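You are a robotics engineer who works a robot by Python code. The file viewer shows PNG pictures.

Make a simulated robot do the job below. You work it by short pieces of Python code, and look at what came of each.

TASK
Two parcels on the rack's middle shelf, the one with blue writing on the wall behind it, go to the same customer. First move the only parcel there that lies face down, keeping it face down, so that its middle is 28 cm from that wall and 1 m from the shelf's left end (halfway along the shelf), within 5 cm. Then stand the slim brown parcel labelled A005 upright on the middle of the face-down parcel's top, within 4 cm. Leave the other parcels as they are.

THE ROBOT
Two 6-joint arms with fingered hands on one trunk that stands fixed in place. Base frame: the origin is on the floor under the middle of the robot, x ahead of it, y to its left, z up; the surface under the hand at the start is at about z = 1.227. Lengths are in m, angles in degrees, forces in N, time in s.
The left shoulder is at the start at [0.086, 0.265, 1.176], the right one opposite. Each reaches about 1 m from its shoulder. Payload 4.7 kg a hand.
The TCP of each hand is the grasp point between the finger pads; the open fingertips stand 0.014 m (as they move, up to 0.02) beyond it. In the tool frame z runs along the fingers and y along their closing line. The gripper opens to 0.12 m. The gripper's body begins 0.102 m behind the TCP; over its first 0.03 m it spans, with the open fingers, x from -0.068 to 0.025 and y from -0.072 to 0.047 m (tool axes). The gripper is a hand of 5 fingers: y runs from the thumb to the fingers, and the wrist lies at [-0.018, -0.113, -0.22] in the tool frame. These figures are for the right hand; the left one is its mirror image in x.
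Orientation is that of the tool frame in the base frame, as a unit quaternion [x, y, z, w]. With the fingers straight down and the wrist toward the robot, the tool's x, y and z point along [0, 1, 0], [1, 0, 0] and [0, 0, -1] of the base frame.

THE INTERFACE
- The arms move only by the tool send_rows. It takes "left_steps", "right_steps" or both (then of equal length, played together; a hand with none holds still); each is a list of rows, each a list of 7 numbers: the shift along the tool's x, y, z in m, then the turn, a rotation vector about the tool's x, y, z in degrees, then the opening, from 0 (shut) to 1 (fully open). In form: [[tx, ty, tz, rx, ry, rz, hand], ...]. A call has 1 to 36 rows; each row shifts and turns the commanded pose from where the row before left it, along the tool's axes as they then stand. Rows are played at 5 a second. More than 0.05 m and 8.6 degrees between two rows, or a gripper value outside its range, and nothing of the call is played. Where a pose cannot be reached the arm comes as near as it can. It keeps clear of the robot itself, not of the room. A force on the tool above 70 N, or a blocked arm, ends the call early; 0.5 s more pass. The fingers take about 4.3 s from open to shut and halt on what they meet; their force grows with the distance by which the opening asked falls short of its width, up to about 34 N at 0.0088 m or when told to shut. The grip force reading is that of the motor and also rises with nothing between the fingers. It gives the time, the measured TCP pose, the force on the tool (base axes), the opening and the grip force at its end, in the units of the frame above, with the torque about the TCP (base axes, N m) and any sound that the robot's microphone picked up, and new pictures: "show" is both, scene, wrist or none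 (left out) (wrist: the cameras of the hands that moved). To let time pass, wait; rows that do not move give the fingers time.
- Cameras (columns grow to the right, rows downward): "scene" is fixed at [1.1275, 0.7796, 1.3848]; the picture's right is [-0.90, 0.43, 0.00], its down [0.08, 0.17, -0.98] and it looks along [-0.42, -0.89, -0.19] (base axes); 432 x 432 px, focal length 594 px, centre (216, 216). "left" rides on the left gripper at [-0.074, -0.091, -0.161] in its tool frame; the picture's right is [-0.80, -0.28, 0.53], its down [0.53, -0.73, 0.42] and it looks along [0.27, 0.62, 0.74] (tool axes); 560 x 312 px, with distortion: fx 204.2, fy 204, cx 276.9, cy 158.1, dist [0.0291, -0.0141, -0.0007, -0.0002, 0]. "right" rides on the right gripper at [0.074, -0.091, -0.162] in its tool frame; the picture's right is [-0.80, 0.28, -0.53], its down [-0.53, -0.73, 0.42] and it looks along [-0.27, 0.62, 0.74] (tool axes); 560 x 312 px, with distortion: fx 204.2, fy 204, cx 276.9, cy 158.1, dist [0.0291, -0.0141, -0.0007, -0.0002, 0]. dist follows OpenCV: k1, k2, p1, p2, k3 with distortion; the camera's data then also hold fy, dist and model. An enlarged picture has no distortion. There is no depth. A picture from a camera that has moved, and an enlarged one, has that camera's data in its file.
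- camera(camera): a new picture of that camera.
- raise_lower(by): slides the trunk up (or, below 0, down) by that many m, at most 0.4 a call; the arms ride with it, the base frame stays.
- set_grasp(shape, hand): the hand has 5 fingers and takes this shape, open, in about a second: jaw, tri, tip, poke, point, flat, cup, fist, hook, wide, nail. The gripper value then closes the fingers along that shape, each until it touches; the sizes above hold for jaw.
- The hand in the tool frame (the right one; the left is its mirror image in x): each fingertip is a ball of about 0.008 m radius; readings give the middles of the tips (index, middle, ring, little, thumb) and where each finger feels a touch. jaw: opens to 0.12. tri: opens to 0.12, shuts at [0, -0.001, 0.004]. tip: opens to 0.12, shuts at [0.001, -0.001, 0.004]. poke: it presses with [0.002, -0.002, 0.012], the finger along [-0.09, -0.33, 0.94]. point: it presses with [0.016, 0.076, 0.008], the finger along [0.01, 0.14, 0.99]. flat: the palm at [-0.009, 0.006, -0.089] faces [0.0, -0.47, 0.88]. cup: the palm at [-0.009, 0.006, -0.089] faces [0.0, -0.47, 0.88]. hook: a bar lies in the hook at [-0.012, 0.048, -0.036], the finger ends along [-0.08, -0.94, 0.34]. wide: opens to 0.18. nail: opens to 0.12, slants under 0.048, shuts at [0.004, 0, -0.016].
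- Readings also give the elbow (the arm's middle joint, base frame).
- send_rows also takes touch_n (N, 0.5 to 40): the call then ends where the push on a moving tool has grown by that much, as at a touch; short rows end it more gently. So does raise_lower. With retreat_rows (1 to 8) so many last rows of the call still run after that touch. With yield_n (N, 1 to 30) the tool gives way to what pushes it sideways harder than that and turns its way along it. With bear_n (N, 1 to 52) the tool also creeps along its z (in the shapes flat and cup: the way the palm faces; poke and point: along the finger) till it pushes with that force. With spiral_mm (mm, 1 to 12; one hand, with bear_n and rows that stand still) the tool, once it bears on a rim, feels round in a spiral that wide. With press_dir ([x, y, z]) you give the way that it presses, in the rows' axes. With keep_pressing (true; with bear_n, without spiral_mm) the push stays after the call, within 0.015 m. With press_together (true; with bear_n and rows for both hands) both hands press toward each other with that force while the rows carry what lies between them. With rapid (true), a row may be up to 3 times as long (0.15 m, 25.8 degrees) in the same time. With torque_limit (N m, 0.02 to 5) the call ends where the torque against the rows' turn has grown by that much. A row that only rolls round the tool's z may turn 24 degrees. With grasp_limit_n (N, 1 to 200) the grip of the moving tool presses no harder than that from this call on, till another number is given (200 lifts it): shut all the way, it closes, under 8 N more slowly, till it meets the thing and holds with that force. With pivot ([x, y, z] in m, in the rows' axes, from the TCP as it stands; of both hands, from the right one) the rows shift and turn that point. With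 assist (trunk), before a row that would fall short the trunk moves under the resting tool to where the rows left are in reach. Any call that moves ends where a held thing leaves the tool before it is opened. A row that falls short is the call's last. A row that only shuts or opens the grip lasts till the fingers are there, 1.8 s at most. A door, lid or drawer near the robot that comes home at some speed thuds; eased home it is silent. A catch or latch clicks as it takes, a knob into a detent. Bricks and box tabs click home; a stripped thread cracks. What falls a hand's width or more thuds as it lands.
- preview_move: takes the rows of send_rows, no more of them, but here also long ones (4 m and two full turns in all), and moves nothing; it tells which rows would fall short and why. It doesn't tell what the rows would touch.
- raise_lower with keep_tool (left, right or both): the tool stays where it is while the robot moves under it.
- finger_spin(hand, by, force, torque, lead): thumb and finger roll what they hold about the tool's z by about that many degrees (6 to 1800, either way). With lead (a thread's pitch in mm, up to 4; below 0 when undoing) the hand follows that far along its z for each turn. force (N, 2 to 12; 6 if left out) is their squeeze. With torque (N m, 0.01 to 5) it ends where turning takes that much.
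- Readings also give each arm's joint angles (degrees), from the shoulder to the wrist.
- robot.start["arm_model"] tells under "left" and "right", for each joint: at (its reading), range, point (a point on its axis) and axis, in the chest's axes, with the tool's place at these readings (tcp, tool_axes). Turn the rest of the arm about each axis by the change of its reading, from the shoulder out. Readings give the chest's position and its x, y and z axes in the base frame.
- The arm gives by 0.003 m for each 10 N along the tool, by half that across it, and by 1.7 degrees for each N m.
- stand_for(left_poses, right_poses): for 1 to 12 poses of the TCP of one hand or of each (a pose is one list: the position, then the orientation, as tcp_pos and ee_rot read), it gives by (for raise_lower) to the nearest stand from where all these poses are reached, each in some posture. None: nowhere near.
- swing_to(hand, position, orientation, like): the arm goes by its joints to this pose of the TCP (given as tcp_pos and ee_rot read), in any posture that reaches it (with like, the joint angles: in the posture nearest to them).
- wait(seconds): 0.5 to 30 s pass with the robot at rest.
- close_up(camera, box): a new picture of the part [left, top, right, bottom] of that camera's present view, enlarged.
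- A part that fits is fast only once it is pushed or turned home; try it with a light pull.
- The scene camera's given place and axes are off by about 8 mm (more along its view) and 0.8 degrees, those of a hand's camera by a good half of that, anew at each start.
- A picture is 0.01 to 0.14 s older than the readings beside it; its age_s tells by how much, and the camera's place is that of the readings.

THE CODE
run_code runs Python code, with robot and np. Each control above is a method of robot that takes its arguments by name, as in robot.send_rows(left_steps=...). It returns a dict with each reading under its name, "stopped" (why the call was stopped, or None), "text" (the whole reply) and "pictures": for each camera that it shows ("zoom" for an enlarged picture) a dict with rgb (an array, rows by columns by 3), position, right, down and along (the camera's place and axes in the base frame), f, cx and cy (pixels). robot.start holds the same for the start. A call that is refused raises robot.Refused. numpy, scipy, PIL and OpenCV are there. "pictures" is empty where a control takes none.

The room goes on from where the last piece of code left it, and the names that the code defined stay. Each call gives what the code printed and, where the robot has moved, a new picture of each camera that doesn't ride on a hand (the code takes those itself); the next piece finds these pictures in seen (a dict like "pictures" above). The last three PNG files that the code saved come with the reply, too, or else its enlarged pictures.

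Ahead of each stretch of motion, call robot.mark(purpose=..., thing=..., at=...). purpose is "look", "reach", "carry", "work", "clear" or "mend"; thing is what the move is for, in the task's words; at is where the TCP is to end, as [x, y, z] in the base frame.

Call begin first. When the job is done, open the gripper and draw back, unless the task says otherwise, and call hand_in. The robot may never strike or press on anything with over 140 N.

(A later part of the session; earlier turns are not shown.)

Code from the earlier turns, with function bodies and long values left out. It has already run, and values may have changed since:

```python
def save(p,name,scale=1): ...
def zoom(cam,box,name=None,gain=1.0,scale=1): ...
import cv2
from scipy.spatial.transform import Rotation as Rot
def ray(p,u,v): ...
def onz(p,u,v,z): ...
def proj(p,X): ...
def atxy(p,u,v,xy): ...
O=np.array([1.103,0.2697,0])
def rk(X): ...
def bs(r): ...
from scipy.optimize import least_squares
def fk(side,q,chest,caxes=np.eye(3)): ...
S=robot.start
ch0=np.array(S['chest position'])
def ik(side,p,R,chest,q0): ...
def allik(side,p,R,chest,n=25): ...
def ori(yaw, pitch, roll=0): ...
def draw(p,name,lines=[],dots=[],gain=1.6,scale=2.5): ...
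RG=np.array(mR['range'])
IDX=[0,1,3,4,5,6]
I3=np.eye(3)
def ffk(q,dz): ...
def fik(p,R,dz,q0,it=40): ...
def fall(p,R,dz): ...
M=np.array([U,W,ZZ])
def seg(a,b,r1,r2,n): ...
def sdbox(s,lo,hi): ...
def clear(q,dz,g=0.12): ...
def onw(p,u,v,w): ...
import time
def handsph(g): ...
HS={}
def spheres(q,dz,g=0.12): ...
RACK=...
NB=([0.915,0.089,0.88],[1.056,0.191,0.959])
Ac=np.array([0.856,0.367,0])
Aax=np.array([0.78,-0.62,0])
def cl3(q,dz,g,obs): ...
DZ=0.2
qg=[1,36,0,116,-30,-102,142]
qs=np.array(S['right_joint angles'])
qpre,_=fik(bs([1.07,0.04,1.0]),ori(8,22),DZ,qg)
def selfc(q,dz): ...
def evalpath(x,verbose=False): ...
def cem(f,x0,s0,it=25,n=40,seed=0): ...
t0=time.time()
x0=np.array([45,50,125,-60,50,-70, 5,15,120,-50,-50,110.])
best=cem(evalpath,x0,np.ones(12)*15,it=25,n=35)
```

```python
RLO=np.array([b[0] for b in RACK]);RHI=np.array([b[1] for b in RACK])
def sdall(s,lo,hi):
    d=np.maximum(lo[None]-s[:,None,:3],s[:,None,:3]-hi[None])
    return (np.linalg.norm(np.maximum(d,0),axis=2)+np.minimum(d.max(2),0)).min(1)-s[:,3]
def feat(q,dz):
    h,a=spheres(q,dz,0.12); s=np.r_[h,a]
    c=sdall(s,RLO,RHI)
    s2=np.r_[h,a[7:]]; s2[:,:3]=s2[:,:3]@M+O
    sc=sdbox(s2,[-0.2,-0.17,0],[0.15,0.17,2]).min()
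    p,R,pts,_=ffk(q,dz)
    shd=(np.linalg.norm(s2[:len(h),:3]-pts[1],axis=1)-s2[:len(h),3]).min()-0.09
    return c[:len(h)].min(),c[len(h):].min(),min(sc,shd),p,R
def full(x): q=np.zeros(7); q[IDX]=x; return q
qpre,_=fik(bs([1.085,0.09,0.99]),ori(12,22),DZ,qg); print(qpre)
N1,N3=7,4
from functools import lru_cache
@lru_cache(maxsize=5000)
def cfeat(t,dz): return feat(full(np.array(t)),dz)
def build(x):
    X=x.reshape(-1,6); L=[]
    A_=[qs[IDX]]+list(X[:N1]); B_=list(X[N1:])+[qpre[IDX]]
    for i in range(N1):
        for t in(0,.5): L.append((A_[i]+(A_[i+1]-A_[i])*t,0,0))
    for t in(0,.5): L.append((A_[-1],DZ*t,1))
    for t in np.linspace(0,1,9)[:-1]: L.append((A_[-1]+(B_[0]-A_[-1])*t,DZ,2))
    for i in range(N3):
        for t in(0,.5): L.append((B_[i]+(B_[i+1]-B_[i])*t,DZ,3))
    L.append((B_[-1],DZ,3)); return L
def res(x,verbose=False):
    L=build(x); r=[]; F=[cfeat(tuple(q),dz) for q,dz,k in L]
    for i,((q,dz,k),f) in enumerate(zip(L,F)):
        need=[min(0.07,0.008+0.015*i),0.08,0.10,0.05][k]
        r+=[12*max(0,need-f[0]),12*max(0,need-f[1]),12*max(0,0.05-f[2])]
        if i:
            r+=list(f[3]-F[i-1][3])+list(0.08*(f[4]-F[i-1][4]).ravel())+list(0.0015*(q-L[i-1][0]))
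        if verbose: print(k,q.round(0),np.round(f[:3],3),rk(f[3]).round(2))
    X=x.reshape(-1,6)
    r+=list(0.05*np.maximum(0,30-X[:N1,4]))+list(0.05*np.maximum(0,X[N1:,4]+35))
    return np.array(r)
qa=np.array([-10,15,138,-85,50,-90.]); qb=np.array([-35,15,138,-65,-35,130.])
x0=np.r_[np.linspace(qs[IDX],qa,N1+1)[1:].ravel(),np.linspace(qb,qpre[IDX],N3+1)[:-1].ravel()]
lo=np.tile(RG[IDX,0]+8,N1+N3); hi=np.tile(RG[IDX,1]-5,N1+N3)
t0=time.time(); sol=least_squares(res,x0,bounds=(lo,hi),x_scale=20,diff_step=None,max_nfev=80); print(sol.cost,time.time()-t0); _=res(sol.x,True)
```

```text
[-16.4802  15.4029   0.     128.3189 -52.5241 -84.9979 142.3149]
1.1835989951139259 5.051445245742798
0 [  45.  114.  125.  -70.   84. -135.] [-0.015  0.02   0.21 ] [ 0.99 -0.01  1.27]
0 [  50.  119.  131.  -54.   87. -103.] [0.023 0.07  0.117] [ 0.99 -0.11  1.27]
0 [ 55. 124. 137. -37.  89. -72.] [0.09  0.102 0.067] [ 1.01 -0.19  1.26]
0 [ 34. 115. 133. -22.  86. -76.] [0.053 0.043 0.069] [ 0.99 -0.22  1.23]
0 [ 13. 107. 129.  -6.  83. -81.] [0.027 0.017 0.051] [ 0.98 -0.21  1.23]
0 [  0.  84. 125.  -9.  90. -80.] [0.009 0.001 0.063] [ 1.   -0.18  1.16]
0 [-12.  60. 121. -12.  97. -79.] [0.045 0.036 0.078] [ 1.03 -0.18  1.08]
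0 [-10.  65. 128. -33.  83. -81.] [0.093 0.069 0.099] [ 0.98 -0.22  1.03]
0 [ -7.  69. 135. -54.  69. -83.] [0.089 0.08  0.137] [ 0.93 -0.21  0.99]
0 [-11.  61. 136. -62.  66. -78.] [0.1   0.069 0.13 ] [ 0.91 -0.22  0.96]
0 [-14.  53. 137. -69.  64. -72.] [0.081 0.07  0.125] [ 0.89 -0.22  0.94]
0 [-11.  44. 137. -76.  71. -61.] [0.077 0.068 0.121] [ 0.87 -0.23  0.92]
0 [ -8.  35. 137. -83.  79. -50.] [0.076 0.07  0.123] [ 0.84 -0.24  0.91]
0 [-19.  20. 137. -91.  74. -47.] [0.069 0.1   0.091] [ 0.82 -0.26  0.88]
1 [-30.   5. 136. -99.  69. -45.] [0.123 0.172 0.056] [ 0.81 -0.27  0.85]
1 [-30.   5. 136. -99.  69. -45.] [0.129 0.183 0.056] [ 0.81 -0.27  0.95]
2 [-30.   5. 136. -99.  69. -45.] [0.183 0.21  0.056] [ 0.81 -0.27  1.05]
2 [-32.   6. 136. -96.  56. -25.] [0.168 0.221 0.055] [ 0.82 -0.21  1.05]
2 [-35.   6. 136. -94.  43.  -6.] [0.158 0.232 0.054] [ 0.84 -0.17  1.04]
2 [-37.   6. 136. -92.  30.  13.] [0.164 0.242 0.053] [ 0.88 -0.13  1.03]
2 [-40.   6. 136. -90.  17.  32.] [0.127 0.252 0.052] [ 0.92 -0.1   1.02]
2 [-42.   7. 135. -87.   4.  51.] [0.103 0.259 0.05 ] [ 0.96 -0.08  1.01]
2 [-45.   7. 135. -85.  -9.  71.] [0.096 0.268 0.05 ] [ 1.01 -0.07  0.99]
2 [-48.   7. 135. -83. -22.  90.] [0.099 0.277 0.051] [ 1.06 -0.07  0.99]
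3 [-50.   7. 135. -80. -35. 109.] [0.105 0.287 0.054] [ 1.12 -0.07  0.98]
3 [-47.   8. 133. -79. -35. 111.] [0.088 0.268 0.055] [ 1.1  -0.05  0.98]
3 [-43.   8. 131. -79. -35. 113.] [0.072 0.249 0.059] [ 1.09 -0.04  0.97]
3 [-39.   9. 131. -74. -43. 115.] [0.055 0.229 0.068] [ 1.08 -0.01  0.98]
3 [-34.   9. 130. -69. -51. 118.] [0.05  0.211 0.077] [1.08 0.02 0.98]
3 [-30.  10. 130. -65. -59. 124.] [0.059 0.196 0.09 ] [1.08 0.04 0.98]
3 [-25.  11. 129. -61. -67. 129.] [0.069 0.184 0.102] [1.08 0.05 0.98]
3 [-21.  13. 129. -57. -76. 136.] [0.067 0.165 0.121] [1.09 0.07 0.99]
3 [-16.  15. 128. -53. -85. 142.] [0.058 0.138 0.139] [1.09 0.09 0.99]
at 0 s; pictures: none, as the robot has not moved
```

```python
Z11=zoom('right',[140,0,400,312],'z1.png',2.0,2.5)
def res(x,verbose=False):
    L=build(x); r=[]; F=[cfeat(tuple(q),dz) for q,dz,k in L]
    for i,((q,dz,k),f) in enumerate(zip(L,F)):
        need=[min(0.07,-0.015+0.02*i),0.08,0.10,0.05][k]
        pen=lambda c: 6*max(0,c)+150*max(0,c)**2
        r+=[pen(need-f[0]),pen(need-f[1]),pen(0.06-f[2])]
        if i:
            r+=list(1.5*(f[3]-F[i-1][3]))+list(0.12*(f[4]-F[i-1][4]).ravel())+list(0.003*(q-L[i-1][0]))
        if verbose: print(k,q.round(0),np.round(f[:3],3),rk(f[3]).round(2))
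    X=x.reshape(-1,6)
    r+=list(0.05*np.maximum(0,30-X[:N1,4]))+list(0.05*np.maximum(0,X[N1:,4]+35))
    r+=list(0.002*np.diff(np.r_[[qs[IDX]],X[:N1]],2,axis=0).ravel())
    return np.array(r)
N1,N3=12,3
way=np.array([qs[IDX],[45,115,138,-55,85,-100],[0,112,138,-20,80,-90],[-45,100,138,0,70,-90],[-50,65,135,-40,55,-60]])
tt=np.linspace(0,4,N1+1)[1:]
x0=np.r_[np.array([np.interp(tt,range(5),way[:,j]) for j in range(6)]).T.ravel(),np.linspace([-48,10,133,-79,-36,111],qpre[IDX],N3+1)[:-1].ravel()]
lo=np.tile(RG[IDX,0]+8,N1+N3); hi=np.tile(RG[IDX,1]-5,N1+N3)
t0=time.time(); sol=least_squares(res,x0,bounds=(lo,hi),x_scale=20,max_nfev=150); print(sol.cost,time.time()-t0); _=res(sol.x,True)
```

```text
z1.png (312, 560, 3) {'position': array([ 0.3192, -0.3536,  1.4283]), 'right': array([ 0.2805, -0.8039,  0.5245]), 'down': array([-0.7337, -0.5318, -0.4228]), 'along': array([ 0.6188, -0.2661, -0.739 ]), 'f': 206.3, 'cx': 286.7, 'cy': 157.6, 'age_s': 0.091}
0.20011447841834415 5.751848220825195
0 [  45.  114.  125.  -70.   84. -135.] [-0.015  0.02   0.21 ] [ 0.99 -0.01  1.27]
0 [  47.  117.  127.  -67.   83. -129.] [0.007 0.045 0.188] [ 0.99 -0.03  1.28]
0 [  48.  120.  129.  -64.   81. -123.] [0.029 0.069 0.167] [ 0.99 -0.06  1.29]
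0 [  50.  124.  130.  -60.   80. -118.] [0.052 0.09  0.148] [ 0.99 -0.08  1.3 ]
0 [  52.  127.  132.  -57.   79. -112.] [0.064 0.112 0.13 ] [ 0.99 -0.1   1.3 ]
0 [  53.  130.  133.  -53.   78. -106.] [0.07  0.127 0.114] [ 0.99 -0.13  1.3 ]
0 [  54.  133.  135.  -49.   77. -101.] [0.08  0.144 0.1  ] [ 0.99 -0.15  1.3 ]
0 [ 55. 135. 136. -45.  76. -95.] [0.093 0.16  0.088] [ 0.99 -0.17  1.3 ]
0 [ 56. 138. 137. -41.  75. -90.] [0.109 0.177 0.08 ] [ 0.99 -0.19  1.3 ]
0 [ 56. 140. 138. -37.  74. -85.] [0.123 0.191 0.076] [ 0.99 -0.21  1.29]
0 [ 56. 142. 139. -32.  73. -81.] [0.137 0.201 0.071] [ 0.99 -0.22  1.29]
0 [ 52. 142. 139. -27.  72. -77.] [0.142 0.186 0.062] [ 0.98 -0.24  1.28]
0 [ 48. 142. 139. -22.  71. -74.] [0.148 0.17  0.059] [ 0.97 -0.25  1.27]
0 [ 18. 111. 139. -17.  67. -74.] [0.064 0.045 0.059] [ 0.94 -0.24  1.19]
0 [-12.  79. 139. -13.  63. -73.] [0.071 0.051 0.059] [ 0.95 -0.23  1.13]
0 [-21.  67. 139. -12.  60. -67.] [0.101 0.092 0.061] [ 0.95 -0.23  1.1 ]
0 [-30.  55. 139. -12.  58. -62.] [0.079 0.08  0.06 ] [ 0.96 -0.22  1.08]
0 [-34.  48. 139. -12.  56. -54.] [0.1   0.097 0.06 ] [ 0.96 -0.21  1.05]
0 [-39.  40. 139. -13.  54. -46.] [0.136 0.127 0.062] [ 0.96 -0.2   1.03]
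0 [-42.  35. 138. -14.  50. -38.] [0.162 0.153 0.069] [ 0.96 -0.2   1.01]
0 [-45.  29. 138. -15.  47. -30.] [0.143 0.182 0.074] [ 0.97 -0.19  0.99]
0 [-48.  24. 138. -16.  43. -22.] [0.131 0.204 0.077] [ 0.97 -0.19  0.96]
0 [-50.  19. 138. -18.  39. -13.] [0.13  0.227 0.079] [ 0.97 -0.18  0.94]
0 [-52.  15. 138. -19.  35.  -5.] [0.135 0.244 0.084] [ 0.97 -0.18  0.91]
1 [-53.  10. 138. -21.  30.   4.] [0.144 0.261 0.07 ] [ 0.98 -0.17  0.89]
1 [-53.  10. 138. -21.  30.   4.] [0.152 0.268 0.07 ] [ 0.98 -0.17  0.99]
2 [-53.  10. 138. -21.  30.   4.] [0.154 0.293 0.07 ] [ 0.98 -0.17  1.09]
2 [-52.  10. 138. -24.  22.  15.] [0.13  0.286 0.065] [ 0.97 -0.16  1.06]
2 [-50.  10. 138. -28.  14.  25.] [0.113 0.28  0.061] [ 0.97 -0.14  1.04]
2 [-48.  10. 138. -31.   6.  36.] [0.106 0.273 0.06 ] [ 0.97 -0.12  1.03]
2 [-47.  10. 138. -34.  -3.  47.] [0.098 0.266 0.061] [ 0.98 -0.11  1.01]
2 [-45.  10. 139. -37. -11.  57.] [0.1   0.259 0.067] [ 0.99 -0.09  1.  ]
2 [-43.  10. 139. -40. -19.  68.] [0.106 0.253 0.074] [ 1.   -0.07  0.99]
2 [-42.  10. 139. -44. -27.  79.] [0.105 0.246 0.075] [ 1.01 -0.06  0.99]
3 [-40.  10. 139. -47. -35.  89.] [0.099 0.239 0.077] [ 1.03 -0.04  0.99]
3 [-37.  10. 138. -49. -43.  98.] [0.084 0.225 0.085] [ 1.04 -0.02  0.99]
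3 [-33.  11. 137. -50. -51. 107.] [0.077 0.211 0.093] [1.05 0.01 0.99]
3 [-29.  12. 135. -51. -60. 116.] [0.075 0.195 0.103] [1.06 0.03 0.99]
3 [-25.  13. 134. -52. -68. 125.] [0.08  0.178 0.113] [1.07 0.05 0.99]
3 [-21.  14. 131. -52. -77. 134.] [0.067 0.158 0.126] [1.08 0.07 0.99]
3 [-16.  15. 128. -53. -85. 142.] [0.058 0.138 0.139] [1.09 0.09 0.99]
at 0 s; pictures: z1.png
```

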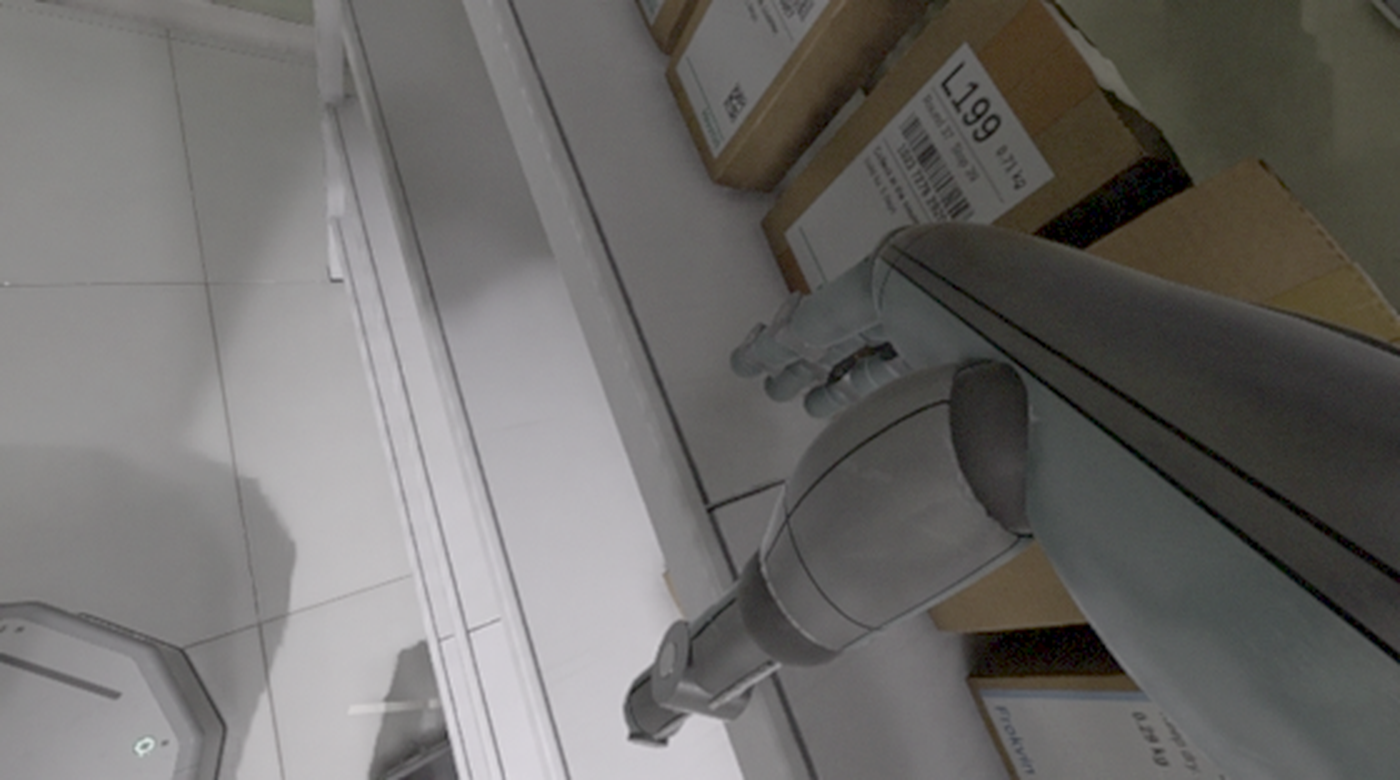

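```python
print('seam',rk(onz(Z11,565/2.5,138/2.5,1.227)),rk(onz(Z11,710/2.5,508/2.5,1.227)),'edge',rk(onz(Z11,530/2.5,112/2.5,1.227)),rk(onz(Z11,660/2.5,462/2.5,1.227)))
for w in(0.005,0.01): print('bottom',onw(Z11,465/2.5,2/2.5,w),onw(Z11,665/2.5,568/2.5,w))
print('mid seam',rk(onz(Z11,385/2.5,142/2.5,.879)),rk(onz(Z11,560/2.5,760/2.5,.879)))
RACK=[([-0.03,0.003,0.84],[2,0.43,0.88]),([-0.03,0.005,1.188],[2,0.03,1.228]),([-0.03,0.005,1.195],[2,0.43,1.228]),([-0.03,0.005,1.485],[2,0.43,1.535]),([-0.03,0.0,0.535],[2,0.43,0.58]),([-1,0.42,0],[3,0.6,3]),([0,0.095,1.228],[1.55,0.42,1.43])]
RLO=np.array([b[0] for b in RACK]);RHI=np.array([b[1] for b in RACK])
print('upper parcels',[rk(onz(Z11,u/2.5,v/2.5,1.227)).round(3) for u,v in [(668,68),(714,182),(762,222),(942,632),(968,678)]])
for dz in [0,0.1]:
  print('dz',dz,'q2:',list(range(140,50,-10)))
  for q1 in range(70,-66,-10):
    print(f'{q1:4d}',' '.join(f'{feat([q1,q2,0,140,0,0,0],dz)[1]*100:5.1f}' for q2 in range(140,50,-10)))
```

```text
seam [0.7588 0.0199 1.227 ] [0.9816 0.0198 1.227 ] edge [0.7432 0.0043 1.227 ] [0.9544 0.0032 1.227 ]
bottom [0.6163 0.005  1.1985] [0.9989 0.005  1.1942]
bottom [0.6012 0.01   1.1893] [0.9991 0.01   1.1848]
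mid seam [0.4111 0.0114 0.879 ] [1.1203 0.0122 0.879 ]
upper parcels [array([0.668, 0.13 , 1.227]), array([0.776, 0.122, 1.227]), array([0.808, 0.151, 1.227]), array([1.089, 0.134, 1.227]), array([1.115, 0.137, 1.227])]
dz 0 q2: [140, 130, 120, 110, 100, 90, 80, 70, 60]
  70  22.4  16.1  11.3   7.2   2.6  -0.6  -3.6  -6.9  -7.2
  60  20.8  14.7  10.3   6.8   1.2  -3.0  -7.1  -6.0  -4.5
  50  18.3  13.2   9.4   6.3  -0.1  -5.4  -6.9  -5.4  -5.6
  40  14.8  11.6   8.4   5.7  -1.2  -7.5  -4.8  -5.6  -3.7
  30  12.0   9.9   7.6   5.2  -2.1  -7.2  -4.8  -3.5  -1.2
  20  10.5   8.2   6.8   4.6  -2.6  -6.1  -3.4  -1.2  -0.2
  10   9.0   6.4   5.8   2.5  -2.7  -4.4  -1.5   0.3   2.5
   0   6.8   4.5   1.6  -0.8  -2.4  -2.6   1.2   4.4   3.9
 -10   3.1   0.7  -0.8  -1.4  -1.9  -0.8   4.8   8.8   7.2
 -20   0.3  -0.6  -1.1  -1.3  -1.1   1.0   6.4  10.8   9.2
 -30  -0.2  -0.6  -1.1  -1.1   0.0   2.8   8.0   9.5   9.0
 -40  -0.5  -1.3  -1.4  -0.7   1.5   4.6   9.8  10.0  10.7
 -50  -1.5  -2.0  -1.5   0.1   2.6   6.5  11.2  12.0  13.6
 -60  -2.8  -2.3  -1.5   1.2   3.8   8.3  13.4  15.1  17.3
dz 0.1 q2: [140, 130, 120, 110, 100, 90, 80, 70, 60]
  70  21.0  13.8   7.1   1.8  -0.1  -0.9  -3.0  -5.0  -5.7
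  60  20.2  13.1   6.5   1.5   0.9   0.1  -3.0  -4.8  -5.5
  50  18.9  12.1   5.8   1.4   0.9   0.3  -2.5  -5.5  -7.0
  40  15.0  10.8   4.9   1.3   2.0   0.9  -3.4  -8.2  -4.5
  30  11.4   8.6   4.0   1.3   3.6   0.7  -5.9  -5.7  -5.1
  20   8.3   5.8   3.1   1.5   5.1  -0.8  -7.2  -5.6  -2.8
  10   5.7   4.5   2.0   1.7   5.7  -1.5  -5.0  -3.0  -0.6
   0   5.0   3.0   1.0   2.0   3.4  -1.2  -2.5  -0.9   0.4
 -10   3.4   1.3   0.1   2.4  -0.3  -1.4  -0.7   0.9   3.8
 -20   1.5   0.3  -0.7  -0.6  -1.0  -0.4   1.5   4.5   7.8
 -30  -0.3  -1.5  -1.2  -0.6   0.1   2.0   4.8   8.3  11.7
 -40  -2.8  -3.1  -1.2   0.6   1.9   4.1   7.6  11.9  15.4
 -50  -4.9  -4.2  -0.7   1.6   3.4   6.4  10.4  15.3  18.5
 -60  -5.5  -3.2   0.1   2.8   5.2   8.7  13.2  18.2  21.4
at 0 s; pictures: none, as the robot has not moved
```

```python
def armc(q,dz):
    p,R,pts,axs=ffk(q,dz)
    a=np.array(seg(pts[2],pts[3],0.055,0.048,7)+[np.r_[pts[3],0.07]]+seg(pts[4],pts[5],0.045,0.043,9)+[np.r_[pts[5],0.051]])
    a[:,:3]=(a[:,:3]-O)@M.T
    return sdall(a,RLO,RHI).min(), 0.005-(a[:,1]+a[:,3]).max()
q2s=list(range(130,55,-5))
print('plane clearance');print('    ',' '.join(f'{x:5d}' for x in q2s))
for q1 in range(60,-66,-10): print(f'{q1:4d}',' '.join(f'{armc([q1,q2,0,142,0,0,0],0)[1]*100:5.1f}' for q2 in q2s))
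for dz in [-0.25,-0.15,0.05,0.15,0.2]:
  print('dz',dz);print('    ',' '.join(f'{x:5d}' for x in q2s))
  for q1 in range(50,-56,-10):
    print(f'{q1:4d}',' '.join(f'{armc([q1,q2,0,142,0,0,0],dz)[0]*100:5.1f}' for q2 in q2s))
print([rk(x) for x in ffk([0,100,0,142,0,0,0],0)[2]])
```

```text
plane clearance
       130   125   120   115   110   105   100    95    90    85    80    75    70    65    60
  60  13.1   9.7   6.5   3.4   0.5  -2.2  -4.7  -6.9  -8.9 -10.6 -12.0 -13.1 -13.8 -14.3 -14.5
  50  12.1   8.9   5.8   2.8   0.1  -2.5  -4.8  -6.9  -8.7 -10.2 -11.5 -12.4 -13.1 -13.4 -13.5
  40  10.8   7.8   4.9   2.2  -0.3  -2.6  -4.7  -6.5  -8.1  -9.4 -10.5 -11.2 -11.7 -11.9 -11.7
  30   9.4   6.6   4.0   1.6  -0.6  -2.6  -4.4  -5.9  -7.2  -8.3  -9.0  -9.5  -9.7  -9.7  -9.4
  20   6.7   5.3   3.1   1.0  -0.9  -2.5  -3.9  -5.1  -6.1  -6.8  -7.2  -7.4  -7.3  -7.0  -6.4
  10   4.4   3.5   2.0   0.4  -1.1  -2.3  -3.3  -4.1  -4.6  -4.9  -5.0  -4.8  -4.4  -3.8  -2.9
   0   2.6   1.9   0.9  -0.2  -1.2  -2.0  -2.5  -2.9  -3.0  -2.9  -2.5  -2.0  -1.2  -0.2   0.9
 -10   1.3   0.7  -0.1  -0.8  -1.3  -1.6  -1.7  -1.5  -1.2  -0.7  -0.0   0.8   1.3   1.9   2.6
 -20   0.1  -0.5  -0.9  -1.2  -1.2  -1.1  -0.7  -0.2   0.5   1.2   1.7   2.3   3.0   3.8   4.6
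 -30  -1.5  -1.8  -1.8  -1.6  -1.2  -0.5   0.3   1.3   2.2   2.9   3.6   4.4   5.3   6.2   7.2
 -40  -3.1  -2.9  -2.5  -1.9  -1.0   0.1   1.4   2.9   4.3   5.1   6.0   7.0   8.0   9.1  10.3
 -50  -4.5  -4.0  -3.2  -2.1  -0.8   0.7   2.5   4.4   6.5   7.8   8.9  10.0  11.2  12.4  13.7
 -60  -5.7  -4.8  -3.6  -2.2  -0.5   1.4   3.5   5.8   8.3  10.8  12.1  13.3  14.7  16.0  17.4
dz -0.25
       130   125   120   115   110   105   100    95    90    85    80    75    70    65    60
  50  12.2   9.3   6.9   5.4   5.1   5.0   5.5   6.1   4.4   1.9  -0.6  -3.2  -5.7  -8.1  -7.5
  40  10.8   8.1   6.0   4.9   5.2   5.9   6.9   5.2   2.3  -0.6  -3.6  -6.5  -8.7  -5.9  -4.7
  30   9.4   6.8   5.0   4.5   5.4   7.3   7.1   3.8   0.5  -2.8  -6.1  -8.7  -5.5  -6.4  -5.4
  20   7.6   5.4   4.1   4.2   5.7   8.1   6.2   2.6  -1.0  -4.6  -7.4  -6.5  -5.4  -4.0  -2.5
  10   5.6   4.0   3.3   4.1   6.1   8.9   5.6   1.9  -1.8  -4.8  -5.2  -4.1  -2.7  -1.3  -0.0
   0   4.0   2.7   2.7   4.1   6.5   5.0   3.5   1.7  -1.5  -3.1  -2.7  -1.5   0.0   0.5   1.2
 -10   2.1   1.5   2.3   4.1   2.7   1.4   0.3  -0.3  -0.7  -0.9  -0.2   0.7   1.6   2.9   4.2
 -20   0.4   0.7   1.9   0.9   0.1  -0.2  -0.1   0.2   0.3   1.1   2.2   3.5   4.9   6.4   8.0
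 -30  -0.9   0.4   0.1   0.1   0.3   0.6   1.0   1.4   2.2   3.4   5.0   7.0   8.5  10.2  11.8
 -40  -1.0   0.7   0.9   1.1   1.3   1.6   2.1   3.0   4.3   5.9   7.7  10.1  12.1  13.7  14.2
 -50   0.0   1.0   1.3   1.5   2.0   2.7   3.6   4.8   6.5   8.4  10.5  12.9  15.4  15.8  16.3
dz -0.15
       130   125   120   115   110   105   100    95    90    85    80    75    70    65    60
  50  12.5   9.0   5.8   2.8   0.1  -2.0  -2.0  -1.7  -1.2  -0.4   0.4   1.3   2.2   1.9  -0.5
  40  11.6   8.2   5.0   2.2  -0.3  -1.7  -0.9  -0.3   0.7   1.7   2.6   3.2   0.7  -2.1  -4.9
  30   9.7   7.2   4.1   1.6  -0.6  -1.3   0.1   1.6   2.8   3.2   3.8   0.7  -2.5  -5.5  -8.5
  20   6.7   5.6   3.1   1.0  -0.8  -0.7   1.5   3.7   4.6   5.4   1.9  -1.5  -4.9  -7.2  -6.4
  10   4.4   3.7   2.1   0.4  -0.8  -0.0   2.5   5.7   7.9   4.2   0.7  -2.7  -4.6  -4.0  -2.4
   0   3.4   2.1   0.9  -0.2  -0.8   0.6   3.4   6.7   7.5   4.0   0.9  -1.3  -1.4  -0.4   0.7
 -10   1.7   0.7  -0.1  -0.7  -0.6   1.3   4.2   7.2   5.8   4.5   2.4   1.3   1.6   2.0   2.4
 -20   0.1  -0.5  -0.9  -1.2  -0.4   1.8   4.8   4.1   3.1   2.4   2.1   2.3   2.8   3.6   4.4
 -30  -1.1  -1.7  -1.8  -1.5  -0.1   2.4   3.1   2.7   2.5   2.8   3.4   4.2   5.1   6.0   7.1
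 -40  -2.9  -2.9  -2.5  -1.7   0.3   2.9   3.0   3.4   4.1   4.9   5.8   6.8   7.9   9.2  10.5
 -50  -4.5  -4.0  -3.1  -1.6   0.7   3.3   4.8   5.6   6.6   7.6   8.7   9.9  11.2  12.6  14.1
dz 0.05
       130   125   120   115   110   105   100    95    90    85    80    75    70    65    60
  50  12.2   9.2   6.8   5.2   4.8   4.8   4.2   2.1  -0.4  -2.9  -5.4  -8.0  -6.8  -4.4  -4.7
  40  10.8   8.0   5.9   4.7   4.9   5.6   3.6   0.4  -2.5  -5.4  -8.4  -6.0  -4.8  -5.6  -5.2
  30   9.4   6.7   4.9   4.3   5.2   6.1   2.5  -1.0  -4.3  -7.6  -7.1  -6.1  -5.5  -4.4  -3.1
  20   7.6   5.4   4.0   4.0   5.4   5.4   1.7  -2.0  -5.5  -6.8  -5.1  -4.5  -2.9  -1.7  -0.5
  10   5.6   4.0   3.2   3.9   5.8   4.8   1.2  -2.3  -4.6  -4.9  -3.4  -1.8  -0.4   0.1   0.8
   0   4.0   2.6   2.5   3.8   2.7   1.4   0.3  -1.9  -3.0  -2.9  -0.9   0.2   1.2   2.4   3.8
 -10   2.1   1.4   1.9   0.8  -0.0  -0.4  -0.5  -1.4  -1.2  -0.6   1.4   3.2   4.7   6.2   7.8
 -20   0.3   0.4  -0.0  -0.1  -0.1  -0.2  -0.4  -0.2   0.5   1.7   3.7   6.6   8.5  10.2  11.8
 -30  -1.0   0.2   0.2   0.2   0.1   0.2   0.4   1.3   2.4   4.1   6.1   8.8  12.0  13.9  13.6
 -40  -1.3   0.3   0.1   0.2   0.4   0.9   1.7   3.0   4.6   6.5   8.6  11.3  14.3  14.3  14.4
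 -50  -0.2  -0.1   0.2   0.5   1.0   1.8   3.2   4.9   6.6   8.8  11.2  13.9  15.8  16.1  16.6
dz 0.15
       130   125   120   115   110   105   100    95    90    85    80    75    70    65    60
  50  12.4   8.9   5.8   2.8   0.1  -2.1  -2.3  -1.9  -1.4  -1.2  -2.5  -3.4  -4.1  -4.4  -5.3
  40  11.5   8.0   4.9   2.2  -0.3  -1.9  -1.1  -0.6   0.5  -0.4  -1.5  -2.2  -4.1  -6.9  -7.6
  30   9.6   7.0   4.0   1.6  -0.6  -1.4  -0.2   1.4   1.8   0.7  -0.9  -4.1  -7.3  -7.0  -4.7
  20   6.7   5.6   3.1   1.0  -0.8  -0.9   1.2   3.5   2.9   0.6  -2.9  -6.3  -7.3  -5.0  -4.4
  10   4.4   3.6   2.0   0.4  -0.9  -0.2   2.2   4.9   3.2  -0.4  -3.7  -4.8  -4.4  -2.8  -1.3
   0   3.4   2.1   0.9  -0.2  -0.9   0.4   3.1   6.1   3.0  -0.1  -2.2  -2.0  -1.0   0.3   1.2
 -10   1.7   0.7  -0.1  -0.7  -0.8   1.0   3.9   3.1   1.9   1.1   0.1   0.8   1.3   1.9   2.6
 -20   0.1  -0.5  -0.9  -1.2  -0.5   1.6   1.7   1.0   0.8   1.2   1.7   2.3   3.1   4.1   5.4
 -30  -1.2  -1.8  -1.8  -1.6  -0.2   1.2   1.2   1.7   2.2   2.9   3.7   4.7   6.0   7.4   8.9
 -40  -3.0  -2.9  -2.5  -1.7   0.1   2.2   2.8   3.5   4.3   5.3   6.6   7.9   9.4  10.9  12.5
 -50  -4.5  -4.0  -3.2  -1.7   0.5   3.1   4.7   5.8   7.0   8.4   9.8  11.3  12.9  14.4  16.0
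dz 0.2
       130   125   120   115   110   105   100    95    90    85    80    75    70    65    60
  50  13.9  10.2   6.6   3.2   0.1  -2.5  -4.8  -5.4  -3.6  -4.2  -3.3  -3.4  -4.1  -4.4  -4.5
  40  13.3   9.6   6.0   2.6  -0.3  -2.6  -4.6  -3.7  -3.4  -2.3  -1.5  -2.2  -2.7  -2.9  -4.7
  30  11.2   8.9   5.3   2.0  -0.6  -2.6  -4.0  -2.8  -1.3  -0.1  -0.0  -0.5  -2.3  -5.3  -8.3
  20   7.3   5.9   4.5   1.4  -0.9  -2.5  -3.0  -0.7   1.1   1.7   1.8  -1.3  -4.7  -7.0  -6.3
  10   4.4   3.5   2.7   0.7  -1.1  -2.3  -2.0   0.6   3.5   4.1   0.9  -2.4  -4.4  -3.8  -2.4
   0   2.6   1.9   1.1  -0.1  -1.2  -2.0  -1.0   1.8   5.2   4.3   1.1  -1.1  -1.2  -0.2   0.9
 -10   1.8   0.8  -0.1  -0.8  -1.3  -1.5  -0.0   2.8   6.1   4.7   2.7   1.6   1.8   2.2   2.6
 -20   0.3  -0.5  -0.9  -1.2  -1.2  -0.9   0.9   3.7   3.4   2.7   2.4   2.5   3.0   3.8   4.6
 -30  -1.2  -1.4  -1.4  -1.6  -1.2  -0.4   1.7   2.9   2.8   3.0   3.6   4.4   5.3   6.2   7.3
 -40  -2.1  -2.0  -2.4  -1.9  -1.0   0.3   2.5   3.6   4.3   5.1   6.0   7.0   8.1   9.3  10.7
 -50  -2.6  -3.4  -3.2  -2.1  -0.8   0.9   3.2   5.8   6.8   7.8   8.9  10.1  11.4  12.8  14.3
[array([ 1.0539, -0.4109,  1.1701]), array([ 1.1078, -0.3578,  1.1701]), array([ 1.1976, -0.2692,  1.1923]), array([ 1.3843, -0.0396,  1.2443]), array([ 1.2776, -0.0187,  1.2335]), array([ 1.0593, -0.0424,  1.2031]), array([ 1.0051, -0.0482,  1.1955])]
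at 0 s; pictures: none, as the robot has not moved
```

```python
def wik(pw,dz,q0):
    q=np.array(q0,float); J3=[0,1,3]
    for k in range(25):
        _,_,pts,axs=ffk(q,dz); e=pw-pts[5]
        if np.linalg.norm(e)<1e-4: break
        J=np.cross(axs[J3],pts[5]-pts[J3]).T
        d=np.linalg.solve(J.T@J+1e-6*I3,J.T@e); d*=min(1,0.15/np.abs(d).max()); q[J3]+=np.degrees(d)
    return q,np.linalg.norm(e)
def route(d1,a,b,d2,verbose=False):
    qa=np.array([a[0],a[1],0,a[2],0,0,0.]);qb=np.array([b[0],b[1],0,b[2],0,0,0.])
    c1=min(armc(qa+(qb-qa)*t,d1)[0] for t in np.linspace(0,1,7))
    pw=ffk(qb,d1)[2][5]; q=qb; c2=1; m4=0;m2=0
    for dz in np.linspace(d1,d2,int((d2-d1)/0.025)+2)[1:]:
        q,e=wik(pw,dz,q); c=armc(q,dz)[0]; c2=min(c2,c if e<1e-3 else -1); m4=max(m4,q[3]); m2=max(m2,q[1])
        if verbose: print(round(dz,3),q[[0,1,3]].round(0),round(c,3))
    return c1,c2,m4,m2,rk(pw),q
for nm,ds in [('high',[0.06,0.07,0.08,0.09]),('low',[-0.26,-0.24,-0.22])]:
    out=[]
    for d1 in ds:
        for b1 in [0,10,20,30,40]:
            for b2 in [93,96,99]:
                for b4 in [130,136,141]:
                    r=route(d1,(45,122,138),(b1,b2,b4),0.22)
                    if r[2]<143 and r[3]<100: out.append((min(r[:2]),d1,b1,b2,b4,r))
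    out.sort(key=lambda x:-x[0])
    for o in out[:6]: print(nm,np.round(o[:5],3),np.round(o[5][:4],3),o[5][4].round(3),o[5][5][[0,1,3]].round(0))
r=robot.camera(camera='scene'); print(r['text'])
```

```text
high [  0.029   0.07   30.     99.    136.   ] [  0.029   0.034 142.844  99.305] [ 1.037 -0.047  1.415] [ 12.  82. 143.]
high [  0.027   0.06   30.     99.    136.   ] [  0.028   0.027 142.905  99.369] [ 1.037 -0.047  1.405] [ 11.  80. 143.]
high [  0.024   0.08   30.     99.    136.   ] [  0.024   0.028 142.729  99.357] [ 1.037 -0.047  1.425] [ 13.  83. 143.]
high [  0.022   0.08   30.     96.    136.   ] [  0.022   0.03  141.973  95.643] [ 1.034 -0.042  1.415] [ 13.  80. 142.]
high [  0.017   0.09   30.     96.    136.   ] [  0.017   0.025 141.862  95.716] [ 1.034 -0.042  1.425] [ 14.  82. 142.]
high [  0.017   0.07   30.     96.    136.   ] [  0.017   0.019 142.031  95.563] [ 1.034 -0.042  1.405] [ 12.  78. 142.]
low [  0.037  -0.24   30.     96.    136.   ] [  0.037   0.039 142.01   95.602] [ 1.034 -0.042  1.095] [ -9.  32. 120.]
low [  0.036  -0.24   30.     99.    136.   ] [  0.036   0.047 142.911  99.331] [ 1.037 -0.047  1.105] [-10.  33. 122.]
low [  0.034  -0.26   30.     99.    136.   ] [  0.05    0.034 142.913  99.337] [ 1.037 -0.047  1.085] [-10.  31. 119.]
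low [  0.028  -0.26   30.     96.    130.   ] [  0.028   0.047 136.606  96.452] [ 1.037 -0.011  1.089] [ -7.  35. 115.]
low [  0.025  -0.24   30.     93.    136.   ] [  0.034   0.025 141.228  92.129] [ 1.031 -0.038  1.086] [ -9.  31. 118.]
low [  0.025  -0.22   20.     96.    136.   ] [  0.025   0.026 138.959  93.109] [ 1.037 -0.024  1.068] [ -9.  32. 114.]
taken
at 0 s; pictures: none, as the robot has not moved
```

```python
D1=0.07; DZ=0.21
RACK[-1]=([0,0.115,1.228],[1.55,0.42,1.43]); RLO=np.array([b[0] for b in RACK]);RHI=np.array([b[1] for b in RACK])
cfeat.cache_clear()
qpre,_=fik(bs([1.085,0.09,0.99]),ori(12,22),DZ,qg)
@lru_cache(maxsize=2000)
def keep(t):
    q=full(np.array(t)); p,R,_,_=ffk(q,D1); out=[]
    for dz in np.linspace(D1,DZ,4)[1:]:
        q,e=fik(p,R,dz,q,60); out.append((q[IDX],dz,e))
    return out
def bez(Pc,n):
    from math import comb
    m=len(Pc)-1
    return [sum(comb(m,i)*t**i*(1-t)**(m-i)*np.array(Pc[i]) for i in range(m+1)) for t in np.linspace(0,1,n)]
def build(x):
    X=x.reshape(-1,6); W1,W2,Ca,Cb,W3,W4=X; L=[]
    L+=[(q,0,0) for q in bez([qs[IDX],W1],7)]
    L+=[(q,D1,1) for q in bez([W1,W2],8)]
    kp=keep(tuple(W2)); L+=[(q,dz,2) for q,dz,e in kp]
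    L+=[(q,DZ,3) for q in bez([kp[-1][0],Ca,Cb,W3],16)[1:]]
    L+=[(q,DZ,4) for q in bez([W3,W4],8)[1:]]
    L+=[(q,DZ,5) for q in bez([W4,qpre[IDX]],5)[1:]]
    return L
def res(x,verbose=False):
    L=build(x); r=[]; F=[cfeat(tuple(q),dz) for q,dz,k in L]
    pen=lambda c: 3*max(0,c)+200*max(0,c)**2
    for i,((q,dz,k),f) in enumerate(zip(L,F)):
        need=[min(0.07,0.025+0.01*i),0.08,0.07,0.07,0.09,0.05][k]
        r+=[pen(need-f[0]),pen(0.06-f[1])*2,pen(0.07-f[2]),0.1*max(0,q[2]-141.5)]
        if i: r+=list(1.5*(f[3]-F[i-1][3]))+list(0.12*(f[4]-F[i-1][4]).ravel())+list(0.003*(q-L[i-1][0]))
        r+=[0.03*max(0,32-q[4]) if k<4 else 0]
        if verbose: print(k,round(dz,2),q.round(0),np.round(f[:3],3),rk(f[3]).round(2))
    X=x.reshape(-1,6)
    r+=[0.05*max(0,X[5,4]+35),0.1*max(0,X[1,1]-99),0.1*max(0,120-X[0,1]),5*keep(tuple(X[1]))[-1][2]*(keep(tuple(X[1]))[-1][2]>1e-3)]
    return np.array(r)
x0=np.array([[47,122,134,-50,78,-100],[28,99,135,-30,80,-90],[-15,90,140,-20,70,-80],[-40,70,140,-15,55,-50],[-48,25,136,-20,32,0],[-40,12,137,-47,-36,92]],float).ravel()
lo=np.tile(RG[IDX,0]+6,6); hi=np.tile(RG[IDX,1]-2,6)
def jac(x):
    r0=res(x); return np.array([(res(x+0.3*e)-r0)/0.3 for e in np.eye(len(x))]).T
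t0=time.time(); sol=least_squares(res,x0,jac=jac,bounds=(lo,hi),x_scale=20,max_nfev=120); print(sol.cost,time.time()-t0); _=res(sol.x,True); print(sol.x.reshape(-1,6).round(0))
```

```text
1.0044593347218755 13.154666185379028
0 0 [  45.  114.  125.  -70.   84. -135.] [0.02 0.03 0.21] [ 0.99 -0.01  1.27]
0 0 [  46.  117.  128.  -68.   81. -131.] [0.038 0.06  0.189] [ 0.98 -0.03  1.28]
0 0 [  48.  121.  131.  -65.   78. -127.] [0.046 0.086 0.163] [ 0.98 -0.06  1.28]
0 0 [  50.  125.  133.  -63.   75. -123.] [0.056 0.11  0.138] [ 0.98 -0.08  1.29]
0 0 [  51.  129.  136.  -61.   72. -118.] [0.065 0.13  0.115] [ 0.98 -0.1   1.29]
0 0 [  53.  133.  139.  -58.   69. -114.] [0.077 0.154 0.093] [ 0.98 -0.13  1.29]
0 0 [  55.  137.  142.  -56.   65. -110.] [0.089 0.18  0.073] [ 0.98 -0.15  1.28]
1 0.07 [  55.  137.  142.  -56.   65. -110.] [0.082 0.174 0.073] [ 0.98 -0.15  1.35]
1 0.07 [  51.  132.  141.  -52.   66. -107.] [0.096 0.134 0.08 ] [ 0.97 -0.16  1.33]
1 0.07 [  47.  127.  141.  -49.   66. -104.] [0.103 0.096 0.075] [ 0.96 -0.17  1.31]
1 0.07 [  44.  121.  140.  -45.   66. -101.] [0.094 0.063 0.073] [ 0.95 -0.18  1.3 ]
1 0.07 [ 40. 116. 140. -42.  67. -98.] [0.087 0.039 0.073] [ 0.94 -0.19  1.28]
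1 0.07 [ 37. 111. 139. -39.  67. -95.] [0.067 0.033 0.075] [ 0.94 -0.21  1.27]
1 0.07 [ 33. 106. 139. -35.  67. -91.] [0.054 0.04  0.079] [ 0.93 -0.22  1.27]
1 0.07 [ 30. 100. 138. -32.  67. -88.] [0.056 0.047 0.085] [ 0.93 -0.23  1.26]
2 0.12 [ 22.  99. 142. -38.  64. -90.] [0.056 0.047 0.074] [ 0.93 -0.23  1.26]
2 0.16 [ 17.  92. 144. -47.  64. -87.] [0.056 0.047 0.073] [ 0.93 -0.23  1.26]
2 0.21 [ 13.  83. 144. -57.  68. -84.] [0.052 0.041 0.092] [ 0.93 -0.22  1.26]
3 0.21 [  6.  86. 144. -50.  66. -89.] [0.067 0.057 0.078] [ 0.95 -0.23  1.26]
3 0.21 [ -2.  89. 143. -43.  63. -91.] [0.086 0.054 0.068] [ 0.96 -0.25  1.26]
3 0.21 [ -9.  90. 143. -35.  61. -92.] [0.086 0.052 0.067] [ 0.97 -0.26  1.27]
3 0.21 [-15.  90. 143. -26.  58. -91.] [0.066 0.057 0.062] [ 0.97 -0.26  1.29]
3 0.21 [-22.  89. 143. -17.  56. -88.] [0.049 0.04  0.051] [ 0.97 -0.26  1.3 ]
3 0.21 [-28.  87. 142.  -9.  54. -83.] [0.037 0.033 0.051] [ 0.96 -0.24  1.3 ]
3 0.21 [-33.  84. 142.  -2.  52. -77.] [0.048 0.039 0.06 ] [ 0.96 -0.22  1.3 ]
3 0.21 [-38.  79. 142.   5.  50. -70.] [0.067 0.058 0.057] [ 0.96 -0.2   1.29]
3 0.21 [-43.  74. 142.   9.  48. -62.] [0.091 0.081 0.06 ] [ 0.97 -0.19  1.27]
3 0.21 [-47.  67. 142.  12.  46. -53.] [0.105 0.111 0.068] [ 0.98 -0.17  1.24]
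3 0.21 [-51.  58. 142.  12.  44. -44.] [0.109 0.147 0.079] [ 0.99 -0.17  1.22]
3 0.21 [-54.  49. 142.  10.  41. -34.] [0.126 0.187 0.09 ] [ 1.   -0.17  1.2 ]
3 0.21 [-56.  38. 142.   4.  38. -24.] [0.153 0.229 0.1  ] [ 1.01 -0.18  1.17]
3 0.21 [-57.  26. 142.  -5.  35. -13.] [0.181 0.27  0.095] [ 1.01 -0.19  1.15]
3 0.21 [-58.  12. 141. -18.  31.  -3.] [0.184 0.307 0.076] [ 1.   -0.19  1.12]
4 0.21 [-55.  13. 141. -22.  21.  11.] [0.147 0.295 0.07 ] [ 0.99 -0.17  1.09]
4 0.21 [-52.  13. 141. -26.  10.  25.] [0.116 0.283 0.067] [ 0.98 -0.14  1.06]
4 0.21 [-49.  13. 141. -29.  -1.  38.] [0.101 0.27  0.068] [ 0.99 -0.12  1.04]
4 0.21 [-46.  14. 141. -33. -11.  52.] [0.089 0.258 0.073] [ 0.99 -0.09  1.02]
4 0.21 [-43.  14. 140. -36. -22.  66.] [0.093 0.245 0.089] [ 1.   -0.07  1.01]
4 0.21 [-40.  15. 140. -40. -33.  79.] [0.09  0.232 0.112] [ 1.02 -0.04  1.  ]
4 0.21 [-37.  15. 140. -44. -44.  93.] [0.089 0.219 0.119] [ 1.04 -0.02  1.01]
5 0.21 [-32.  15. 137. -46. -54. 106.] [0.081 0.201 0.124] [1.05 0.02 1.  ]
5 0.21 [-27.  15. 133. -48. -64. 118.] [0.077 0.183 0.128] [1.06 0.05 0.99]
5 0.21 [-22.  15. 130. -51. -74. 131.] [0.071 0.164 0.132] [1.07 0.07 0.99]
5 0.21 [-17.  15. 127. -53. -84. 144.] [0.058 0.145 0.134] [1.09 0.09 0.99]
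[[  55.  137.  142.  -56.   65. -110.]
 [  30.  100.  138.  -32.   67.  -88.]
 [ -24.  103.  142.  -29.   54. -113.]
 [ -56.   84.  142.   58.   50.  -55.]
 [ -58.   12.  141.  -18.   31.   -3.]
 [ -37.   15.  140.  -44.  -44.   93.]]
at 0 s; pictures: none, as the robot has not moved
```

```python
res0=res
def res(x,verbose=False):
    r=res0(x,verbose); L=build(x); X=x.reshape(-1,6)
    return np.r_[r,[0.5*max(0,q[2]-141.3) for q,_,_ in L],0.6*max(0,X[1,1]-99.3)]
x0=sol.x.copy(); x0[6:9]=[25,99.3,134]; x0[2]=139
t0=time.time(); sol=least_squares(res,np.clip(x0,lo+.01,hi-.01),jac=jac,bounds=(lo,hi),x_scale=20,max_nfev=120); print(sol.cost,time.time()-t0); _=res(sol.x,True); XW=sol.x.reshape(-1,6); print(XW.round(0))
last=dict(S)
def cur(): return np.array(last['right_tcp_pos'],float),Rot.from_quat(last['right_ee_rot']).as_matrix()
def resample(poses,step=0.025,astep=6.0,ease=True):
    d=[0]
    for a,b in zip(poses[:-1],poses[1:]):
        d.append(d[-1]+max(1e-6,np.linalg.norm(b[0]-a[0])/step,np.degrees(Rot.from_matrix(a[1].T@b[1]).magnitude())/astep))
    n=max(1,int(np.ceil(d[-1]+(1.0 if ease else 0))))
    w=np.ones(n)
    if ease and n>=3: w[0]=w[-1]=0.5
    out=[]
    for s in np.cumsum(w)/w.sum()*d[-1]:
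        i=min(len(poses)-2,max(0,np.searchsorted(d,s)-1)); t=(s-d[i])/(d[i+1]-d[i]); a,b=poses[i],poses[i+1]
        out.append((a[0]+(b[0]-a[0])*t,a[1]@Rot.from_rotvec(Rot.from_matrix(a[1].T@b[1]).as_rotvec()*t).as_matrix()))
    return out
def torows(poses,hand,start=None):
    p,R=start if start is not None else cur(); rows=[]
    hs=np.broadcast_to(hand,len(poses))
    for (p2,R2),h in zip(poses,hs):
        rows.append([float(v) for v in np.r_[R.T@(p2-p),Rot.from_matrix(R.T@R2).as_rotvec(degrees=True),h]]); p,R=p2,R2
    return rows
LOG=[]
def upd(r):
    last.update({k:v for k,v in r.items() if k!='pictures'})
    q=np.array(last['right_joint angles']); dz=last['chest position'][2]-ch0[2]; p,R=cur(); pm,Rm,_,_=ffk(q,dz)
    LOG.append((q,dz,p,R))
    print('stopped',r.get('stopped'),'| t',last['time'],'tcp',rk(p).round(4),'q',q[IDX],'dz',round(dz,4),'\n  F',last['right_force'],'M',last['right_moment'],'gap',last['right_finger_gap'],'grip',last['right_gripper_force'],'model err mm',((p-pm)*1000).round(1),'deg',np.degrees(Rot.from_matrix(R@Rm.T).as_rotvec()).round(2),'clr',np.round(feat(q,dz)[:3],3))
    extra={k:v for k,v in r.items() if k not in S}
    if extra: print('  ',extra)
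    return r
OFF=cur()[0]-ffk(qs,0)[0]
def jposes(qq,dz):
    out=[]
    for q in qq:
        p,R,_,_=ffk(full(q),dz); out.append((p+OFF,R))
    return out
rowsA=torows(resample([cur()]+jposes(bez([qs[IDX],XW[0]],10)[1:],0),0.02,5),1.0)
print(np.round(rowsA,3)); print(robot.preview_move(right_steps=rowsA)['text'])
```

```text
1.329533732143771 5.194479942321777
0 0 [  45.  114.  125.  -70.   84. -135.] [0.02 0.03 0.21] [ 0.99 -0.01  1.27]
0 0 [  51.  119.  128.  -67.   83. -126.] [0.047 0.074 0.176] [ 0.99 -0.04  1.3 ]
0 0 [  57.  124.  131.  -64.   81. -116.] [0.049 0.112 0.139] [ 0.99 -0.08  1.33]
0 0 [  63.  129.  133.  -60.   80. -107.] [0.07  0.144 0.106] [ 1.   -0.11  1.35]
0 0 [ 68. 134. 136. -57.  79. -98.] [0.089 0.182 0.081] [ 1.01 -0.15  1.36]
0 0 [ 74. 139. 139. -54.  77. -88.] [0.118 0.223 0.07 ] [ 1.02 -0.18  1.36]
0 0 [ 80. 144. 141. -51.  76. -79.] [0.148 0.266 0.064] [ 1.03 -0.21  1.37]
1 0.07 [ 80. 144. 141. -51.  76. -79.] [0.128 0.247 0.064] [ 1.03 -0.21  1.44]
1 0.07 [ 73. 138. 141. -46.  76. -80.] [0.123 0.195 0.071] [ 1.   -0.2   1.41]
1 0.07 [ 65. 131. 140. -42.  75. -80.] [0.135 0.144 0.077] [ 0.98 -0.2   1.37]
1 0.07 [ 57. 125. 139. -38.  75. -81.] [0.133 0.096 0.076] [ 0.97 -0.21  1.35]
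1 0.07 [ 50. 119. 138. -34.  75. -82.] [0.119 0.055 0.077] [ 0.96 -0.22  1.32]
1 0.07 [ 42. 112. 137. -30.  74. -82.] [0.075 0.033 0.08 ] [ 0.96 -0.23  1.3 ]
1 0.07 [ 34. 106. 136. -26.  74. -83.] [0.041 0.032 0.086] [ 0.95 -0.23  1.29]
1 0.07 [ 27. 100. 136. -22.  74. -84.] [0.051 0.038 0.083] [ 0.95 -0.24  1.28]
2 0.12 [ 20.  97. 139. -28.  71. -86.] [0.051 0.042 0.077] [ 0.95 -0.24  1.28]
2 0.16 [ 15.  90. 141. -36.  71. -83.] [0.051 0.042 0.069] [ 0.95 -0.24  1.28]
2 0.21 [ 11.  82. 141. -45.  74. -80.] [0.051 0.032 0.074] [ 0.95 -0.24  1.28]
3 0.21 [  4.  86. 141. -42.  71. -84.] [0.069 0.06  0.069] [ 0.97 -0.24  1.27]
3 0.21 [ -4.  89. 141. -36.  68. -85.] [0.091 0.053 0.067] [ 0.98 -0.25  1.27]
3 0.21 [-11.  91. 141. -30.  65. -86.] [0.075 0.048 0.073] [ 0.98 -0.26  1.28]
3 0.21 [-18.  91. 141. -24.  62. -85.] [0.055 0.046 0.063] [ 0.98 -0.26  1.28]
3 0.21 [-25.  90. 141. -17.  59. -82.] [0.041 0.032 0.052] [ 0.97 -0.26  1.29]
3 0.21 [-31.  88. 141. -10.  56. -78.] [0.038 0.029 0.05 ] [ 0.97 -0.24  1.28]
3 0.21 [-36.  84. 141.  -4.  53. -74.] [0.05 0.04 0.06] [ 0.96 -0.23  1.28]
3 0.21 [-41.  79. 141.   1.  50. -68.] [0.072 0.062 0.064] [ 0.97 -0.21  1.26]
3 0.21 [-46.  73. 141.   4.  47. -61.] [0.098 0.089 0.068] [ 0.97 -0.19  1.24]
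3 0.21 [-50.  65. 141.   6.  44. -53.] [0.112 0.121 0.077] [ 0.98 -0.18  1.22]
3 0.21 [-53.  57. 141.   6.  42. -44.] [0.116 0.159 0.087] [ 1.   -0.18  1.2 ]
3 0.21 [-56.  47. 141.   4.  39. -35.] [0.135 0.201 0.098] [ 1.01 -0.18  1.17]
3 0.21 [-57.  35. 141.  -2.  36. -25.] [0.162 0.243 0.097] [ 1.01 -0.18  1.15]
3 0.21 [-59.  23. 141. -10.  34. -15.] [0.19  0.283 0.089] [ 1.01 -0.19  1.13]
3 0.21 [-59.   9. 140. -22.  32.  -5.] [0.187 0.319 0.074] [ 1.   -0.19  1.11]
4 0.21 [-56.  10. 140. -25.  21.   9.] [0.152 0.305 0.07 ] [ 0.99 -0.17  1.07]
4 0.21 [-53.  11. 140. -29.  10.  23.] [0.122 0.291 0.067] [ 0.99 -0.14  1.05]
4 0.21 [-50.  12. 140. -32.  -1.  37.] [0.107 0.277 0.067] [ 0.99 -0.12  1.03]
4 0.21 [-47.  13. 140. -35. -11.  50.] [0.094 0.262 0.072] [ 1.   -0.09  1.01]
4 0.21 [-43.  14. 140. -38. -22.  64.] [0.095 0.248 0.089] [ 1.01 -0.07  1.  ]
4 0.21 [-40.  15. 140. -41. -33.  78.] [0.093 0.233 0.11 ] [ 1.02 -0.04  1.  ]
4 0.21 [-37.  15. 140. -44. -44.  91.] [0.088 0.218 0.121] [ 1.04 -0.01  1.01]
5 0.21 [-32.  15. 137. -46. -54. 104.] [0.079 0.2   0.125] [1.05 0.02 1.  ]
5 0.21 [-27.  15. 133. -49. -64. 117.] [0.076 0.182 0.129] [1.06 0.05 0.99]
5 0.21 [-22.  15. 130. -51. -74. 131.] [0.072 0.164 0.132] [1.07 0.07 0.99]
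5 0.21 [-17.  15. 127. -53. -84. 144.] [0.058 0.145 0.134] [1.09 0.09 0.99]
[[  80.  144.  141.  -51.   76.  -79.]
 [  27.  100.  136.  -22.   74.  -84.]
 [ -28.  107.  141.  -30.   59. -102.]
 [ -59.   81.  142.   48.   43.  -58.]
 [ -59.    9.  140.  -22.   32.   -5.]
 [ -37.   15.  140.  -44.  -44.   91.]]
[[ 0.005 -0.005 -0.007 -0.934  0.568  1.137  1.   ]
 [ 0.009 -0.01  -0.013 -1.868  1.135  2.275  1.   ]
 [ 0.009 -0.011 -0.013 -1.854  1.4    2.388  1.   ]
 [ 0.009 -0.012 -0.012 -1.868  1.521  2.452  1.   ]
 [ 0.009 -0.013 -0.011 -1.945  1.757  2.604  1.   ]
 [ 0.008 -0.014 -0.011 -2.012  1.978  2.745  1.   ]
 [ 0.007 -0.015 -0.01  -2.071  2.181  2.876  1.   ]
 [ 0.007 -0.015 -0.01  -2.15   2.477  3.066  1.   ]
 [ 0.005 -0.016 -0.009 -2.184  2.804  3.232  1.   ]
 [ 0.004 -0.015 -0.008 -2.101  2.94   3.217  1.   ]
 [ 0.002 -0.015 -0.007 -2.002  3.045  3.182  1.   ]
 [ 0.001 -0.014 -0.006 -1.894  3.15   3.147  1.   ]
 [-0.    -0.012 -0.005 -1.743  3.278  3.104  1.   ]
 [-0.    -0.006 -0.003 -0.865  1.644  1.55   1.   ]]
every row is in reach
right fingertips at the last pose, as now bent (base frame): [[0.289, -0.356, 1.383], [0.281, -0.369, 1.37], [0.271, -0.386, 1.363], [0.25, -0.404, 1.368], [0.187, -0.272, 1.346]]
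at 0 s; pictures: scene
```

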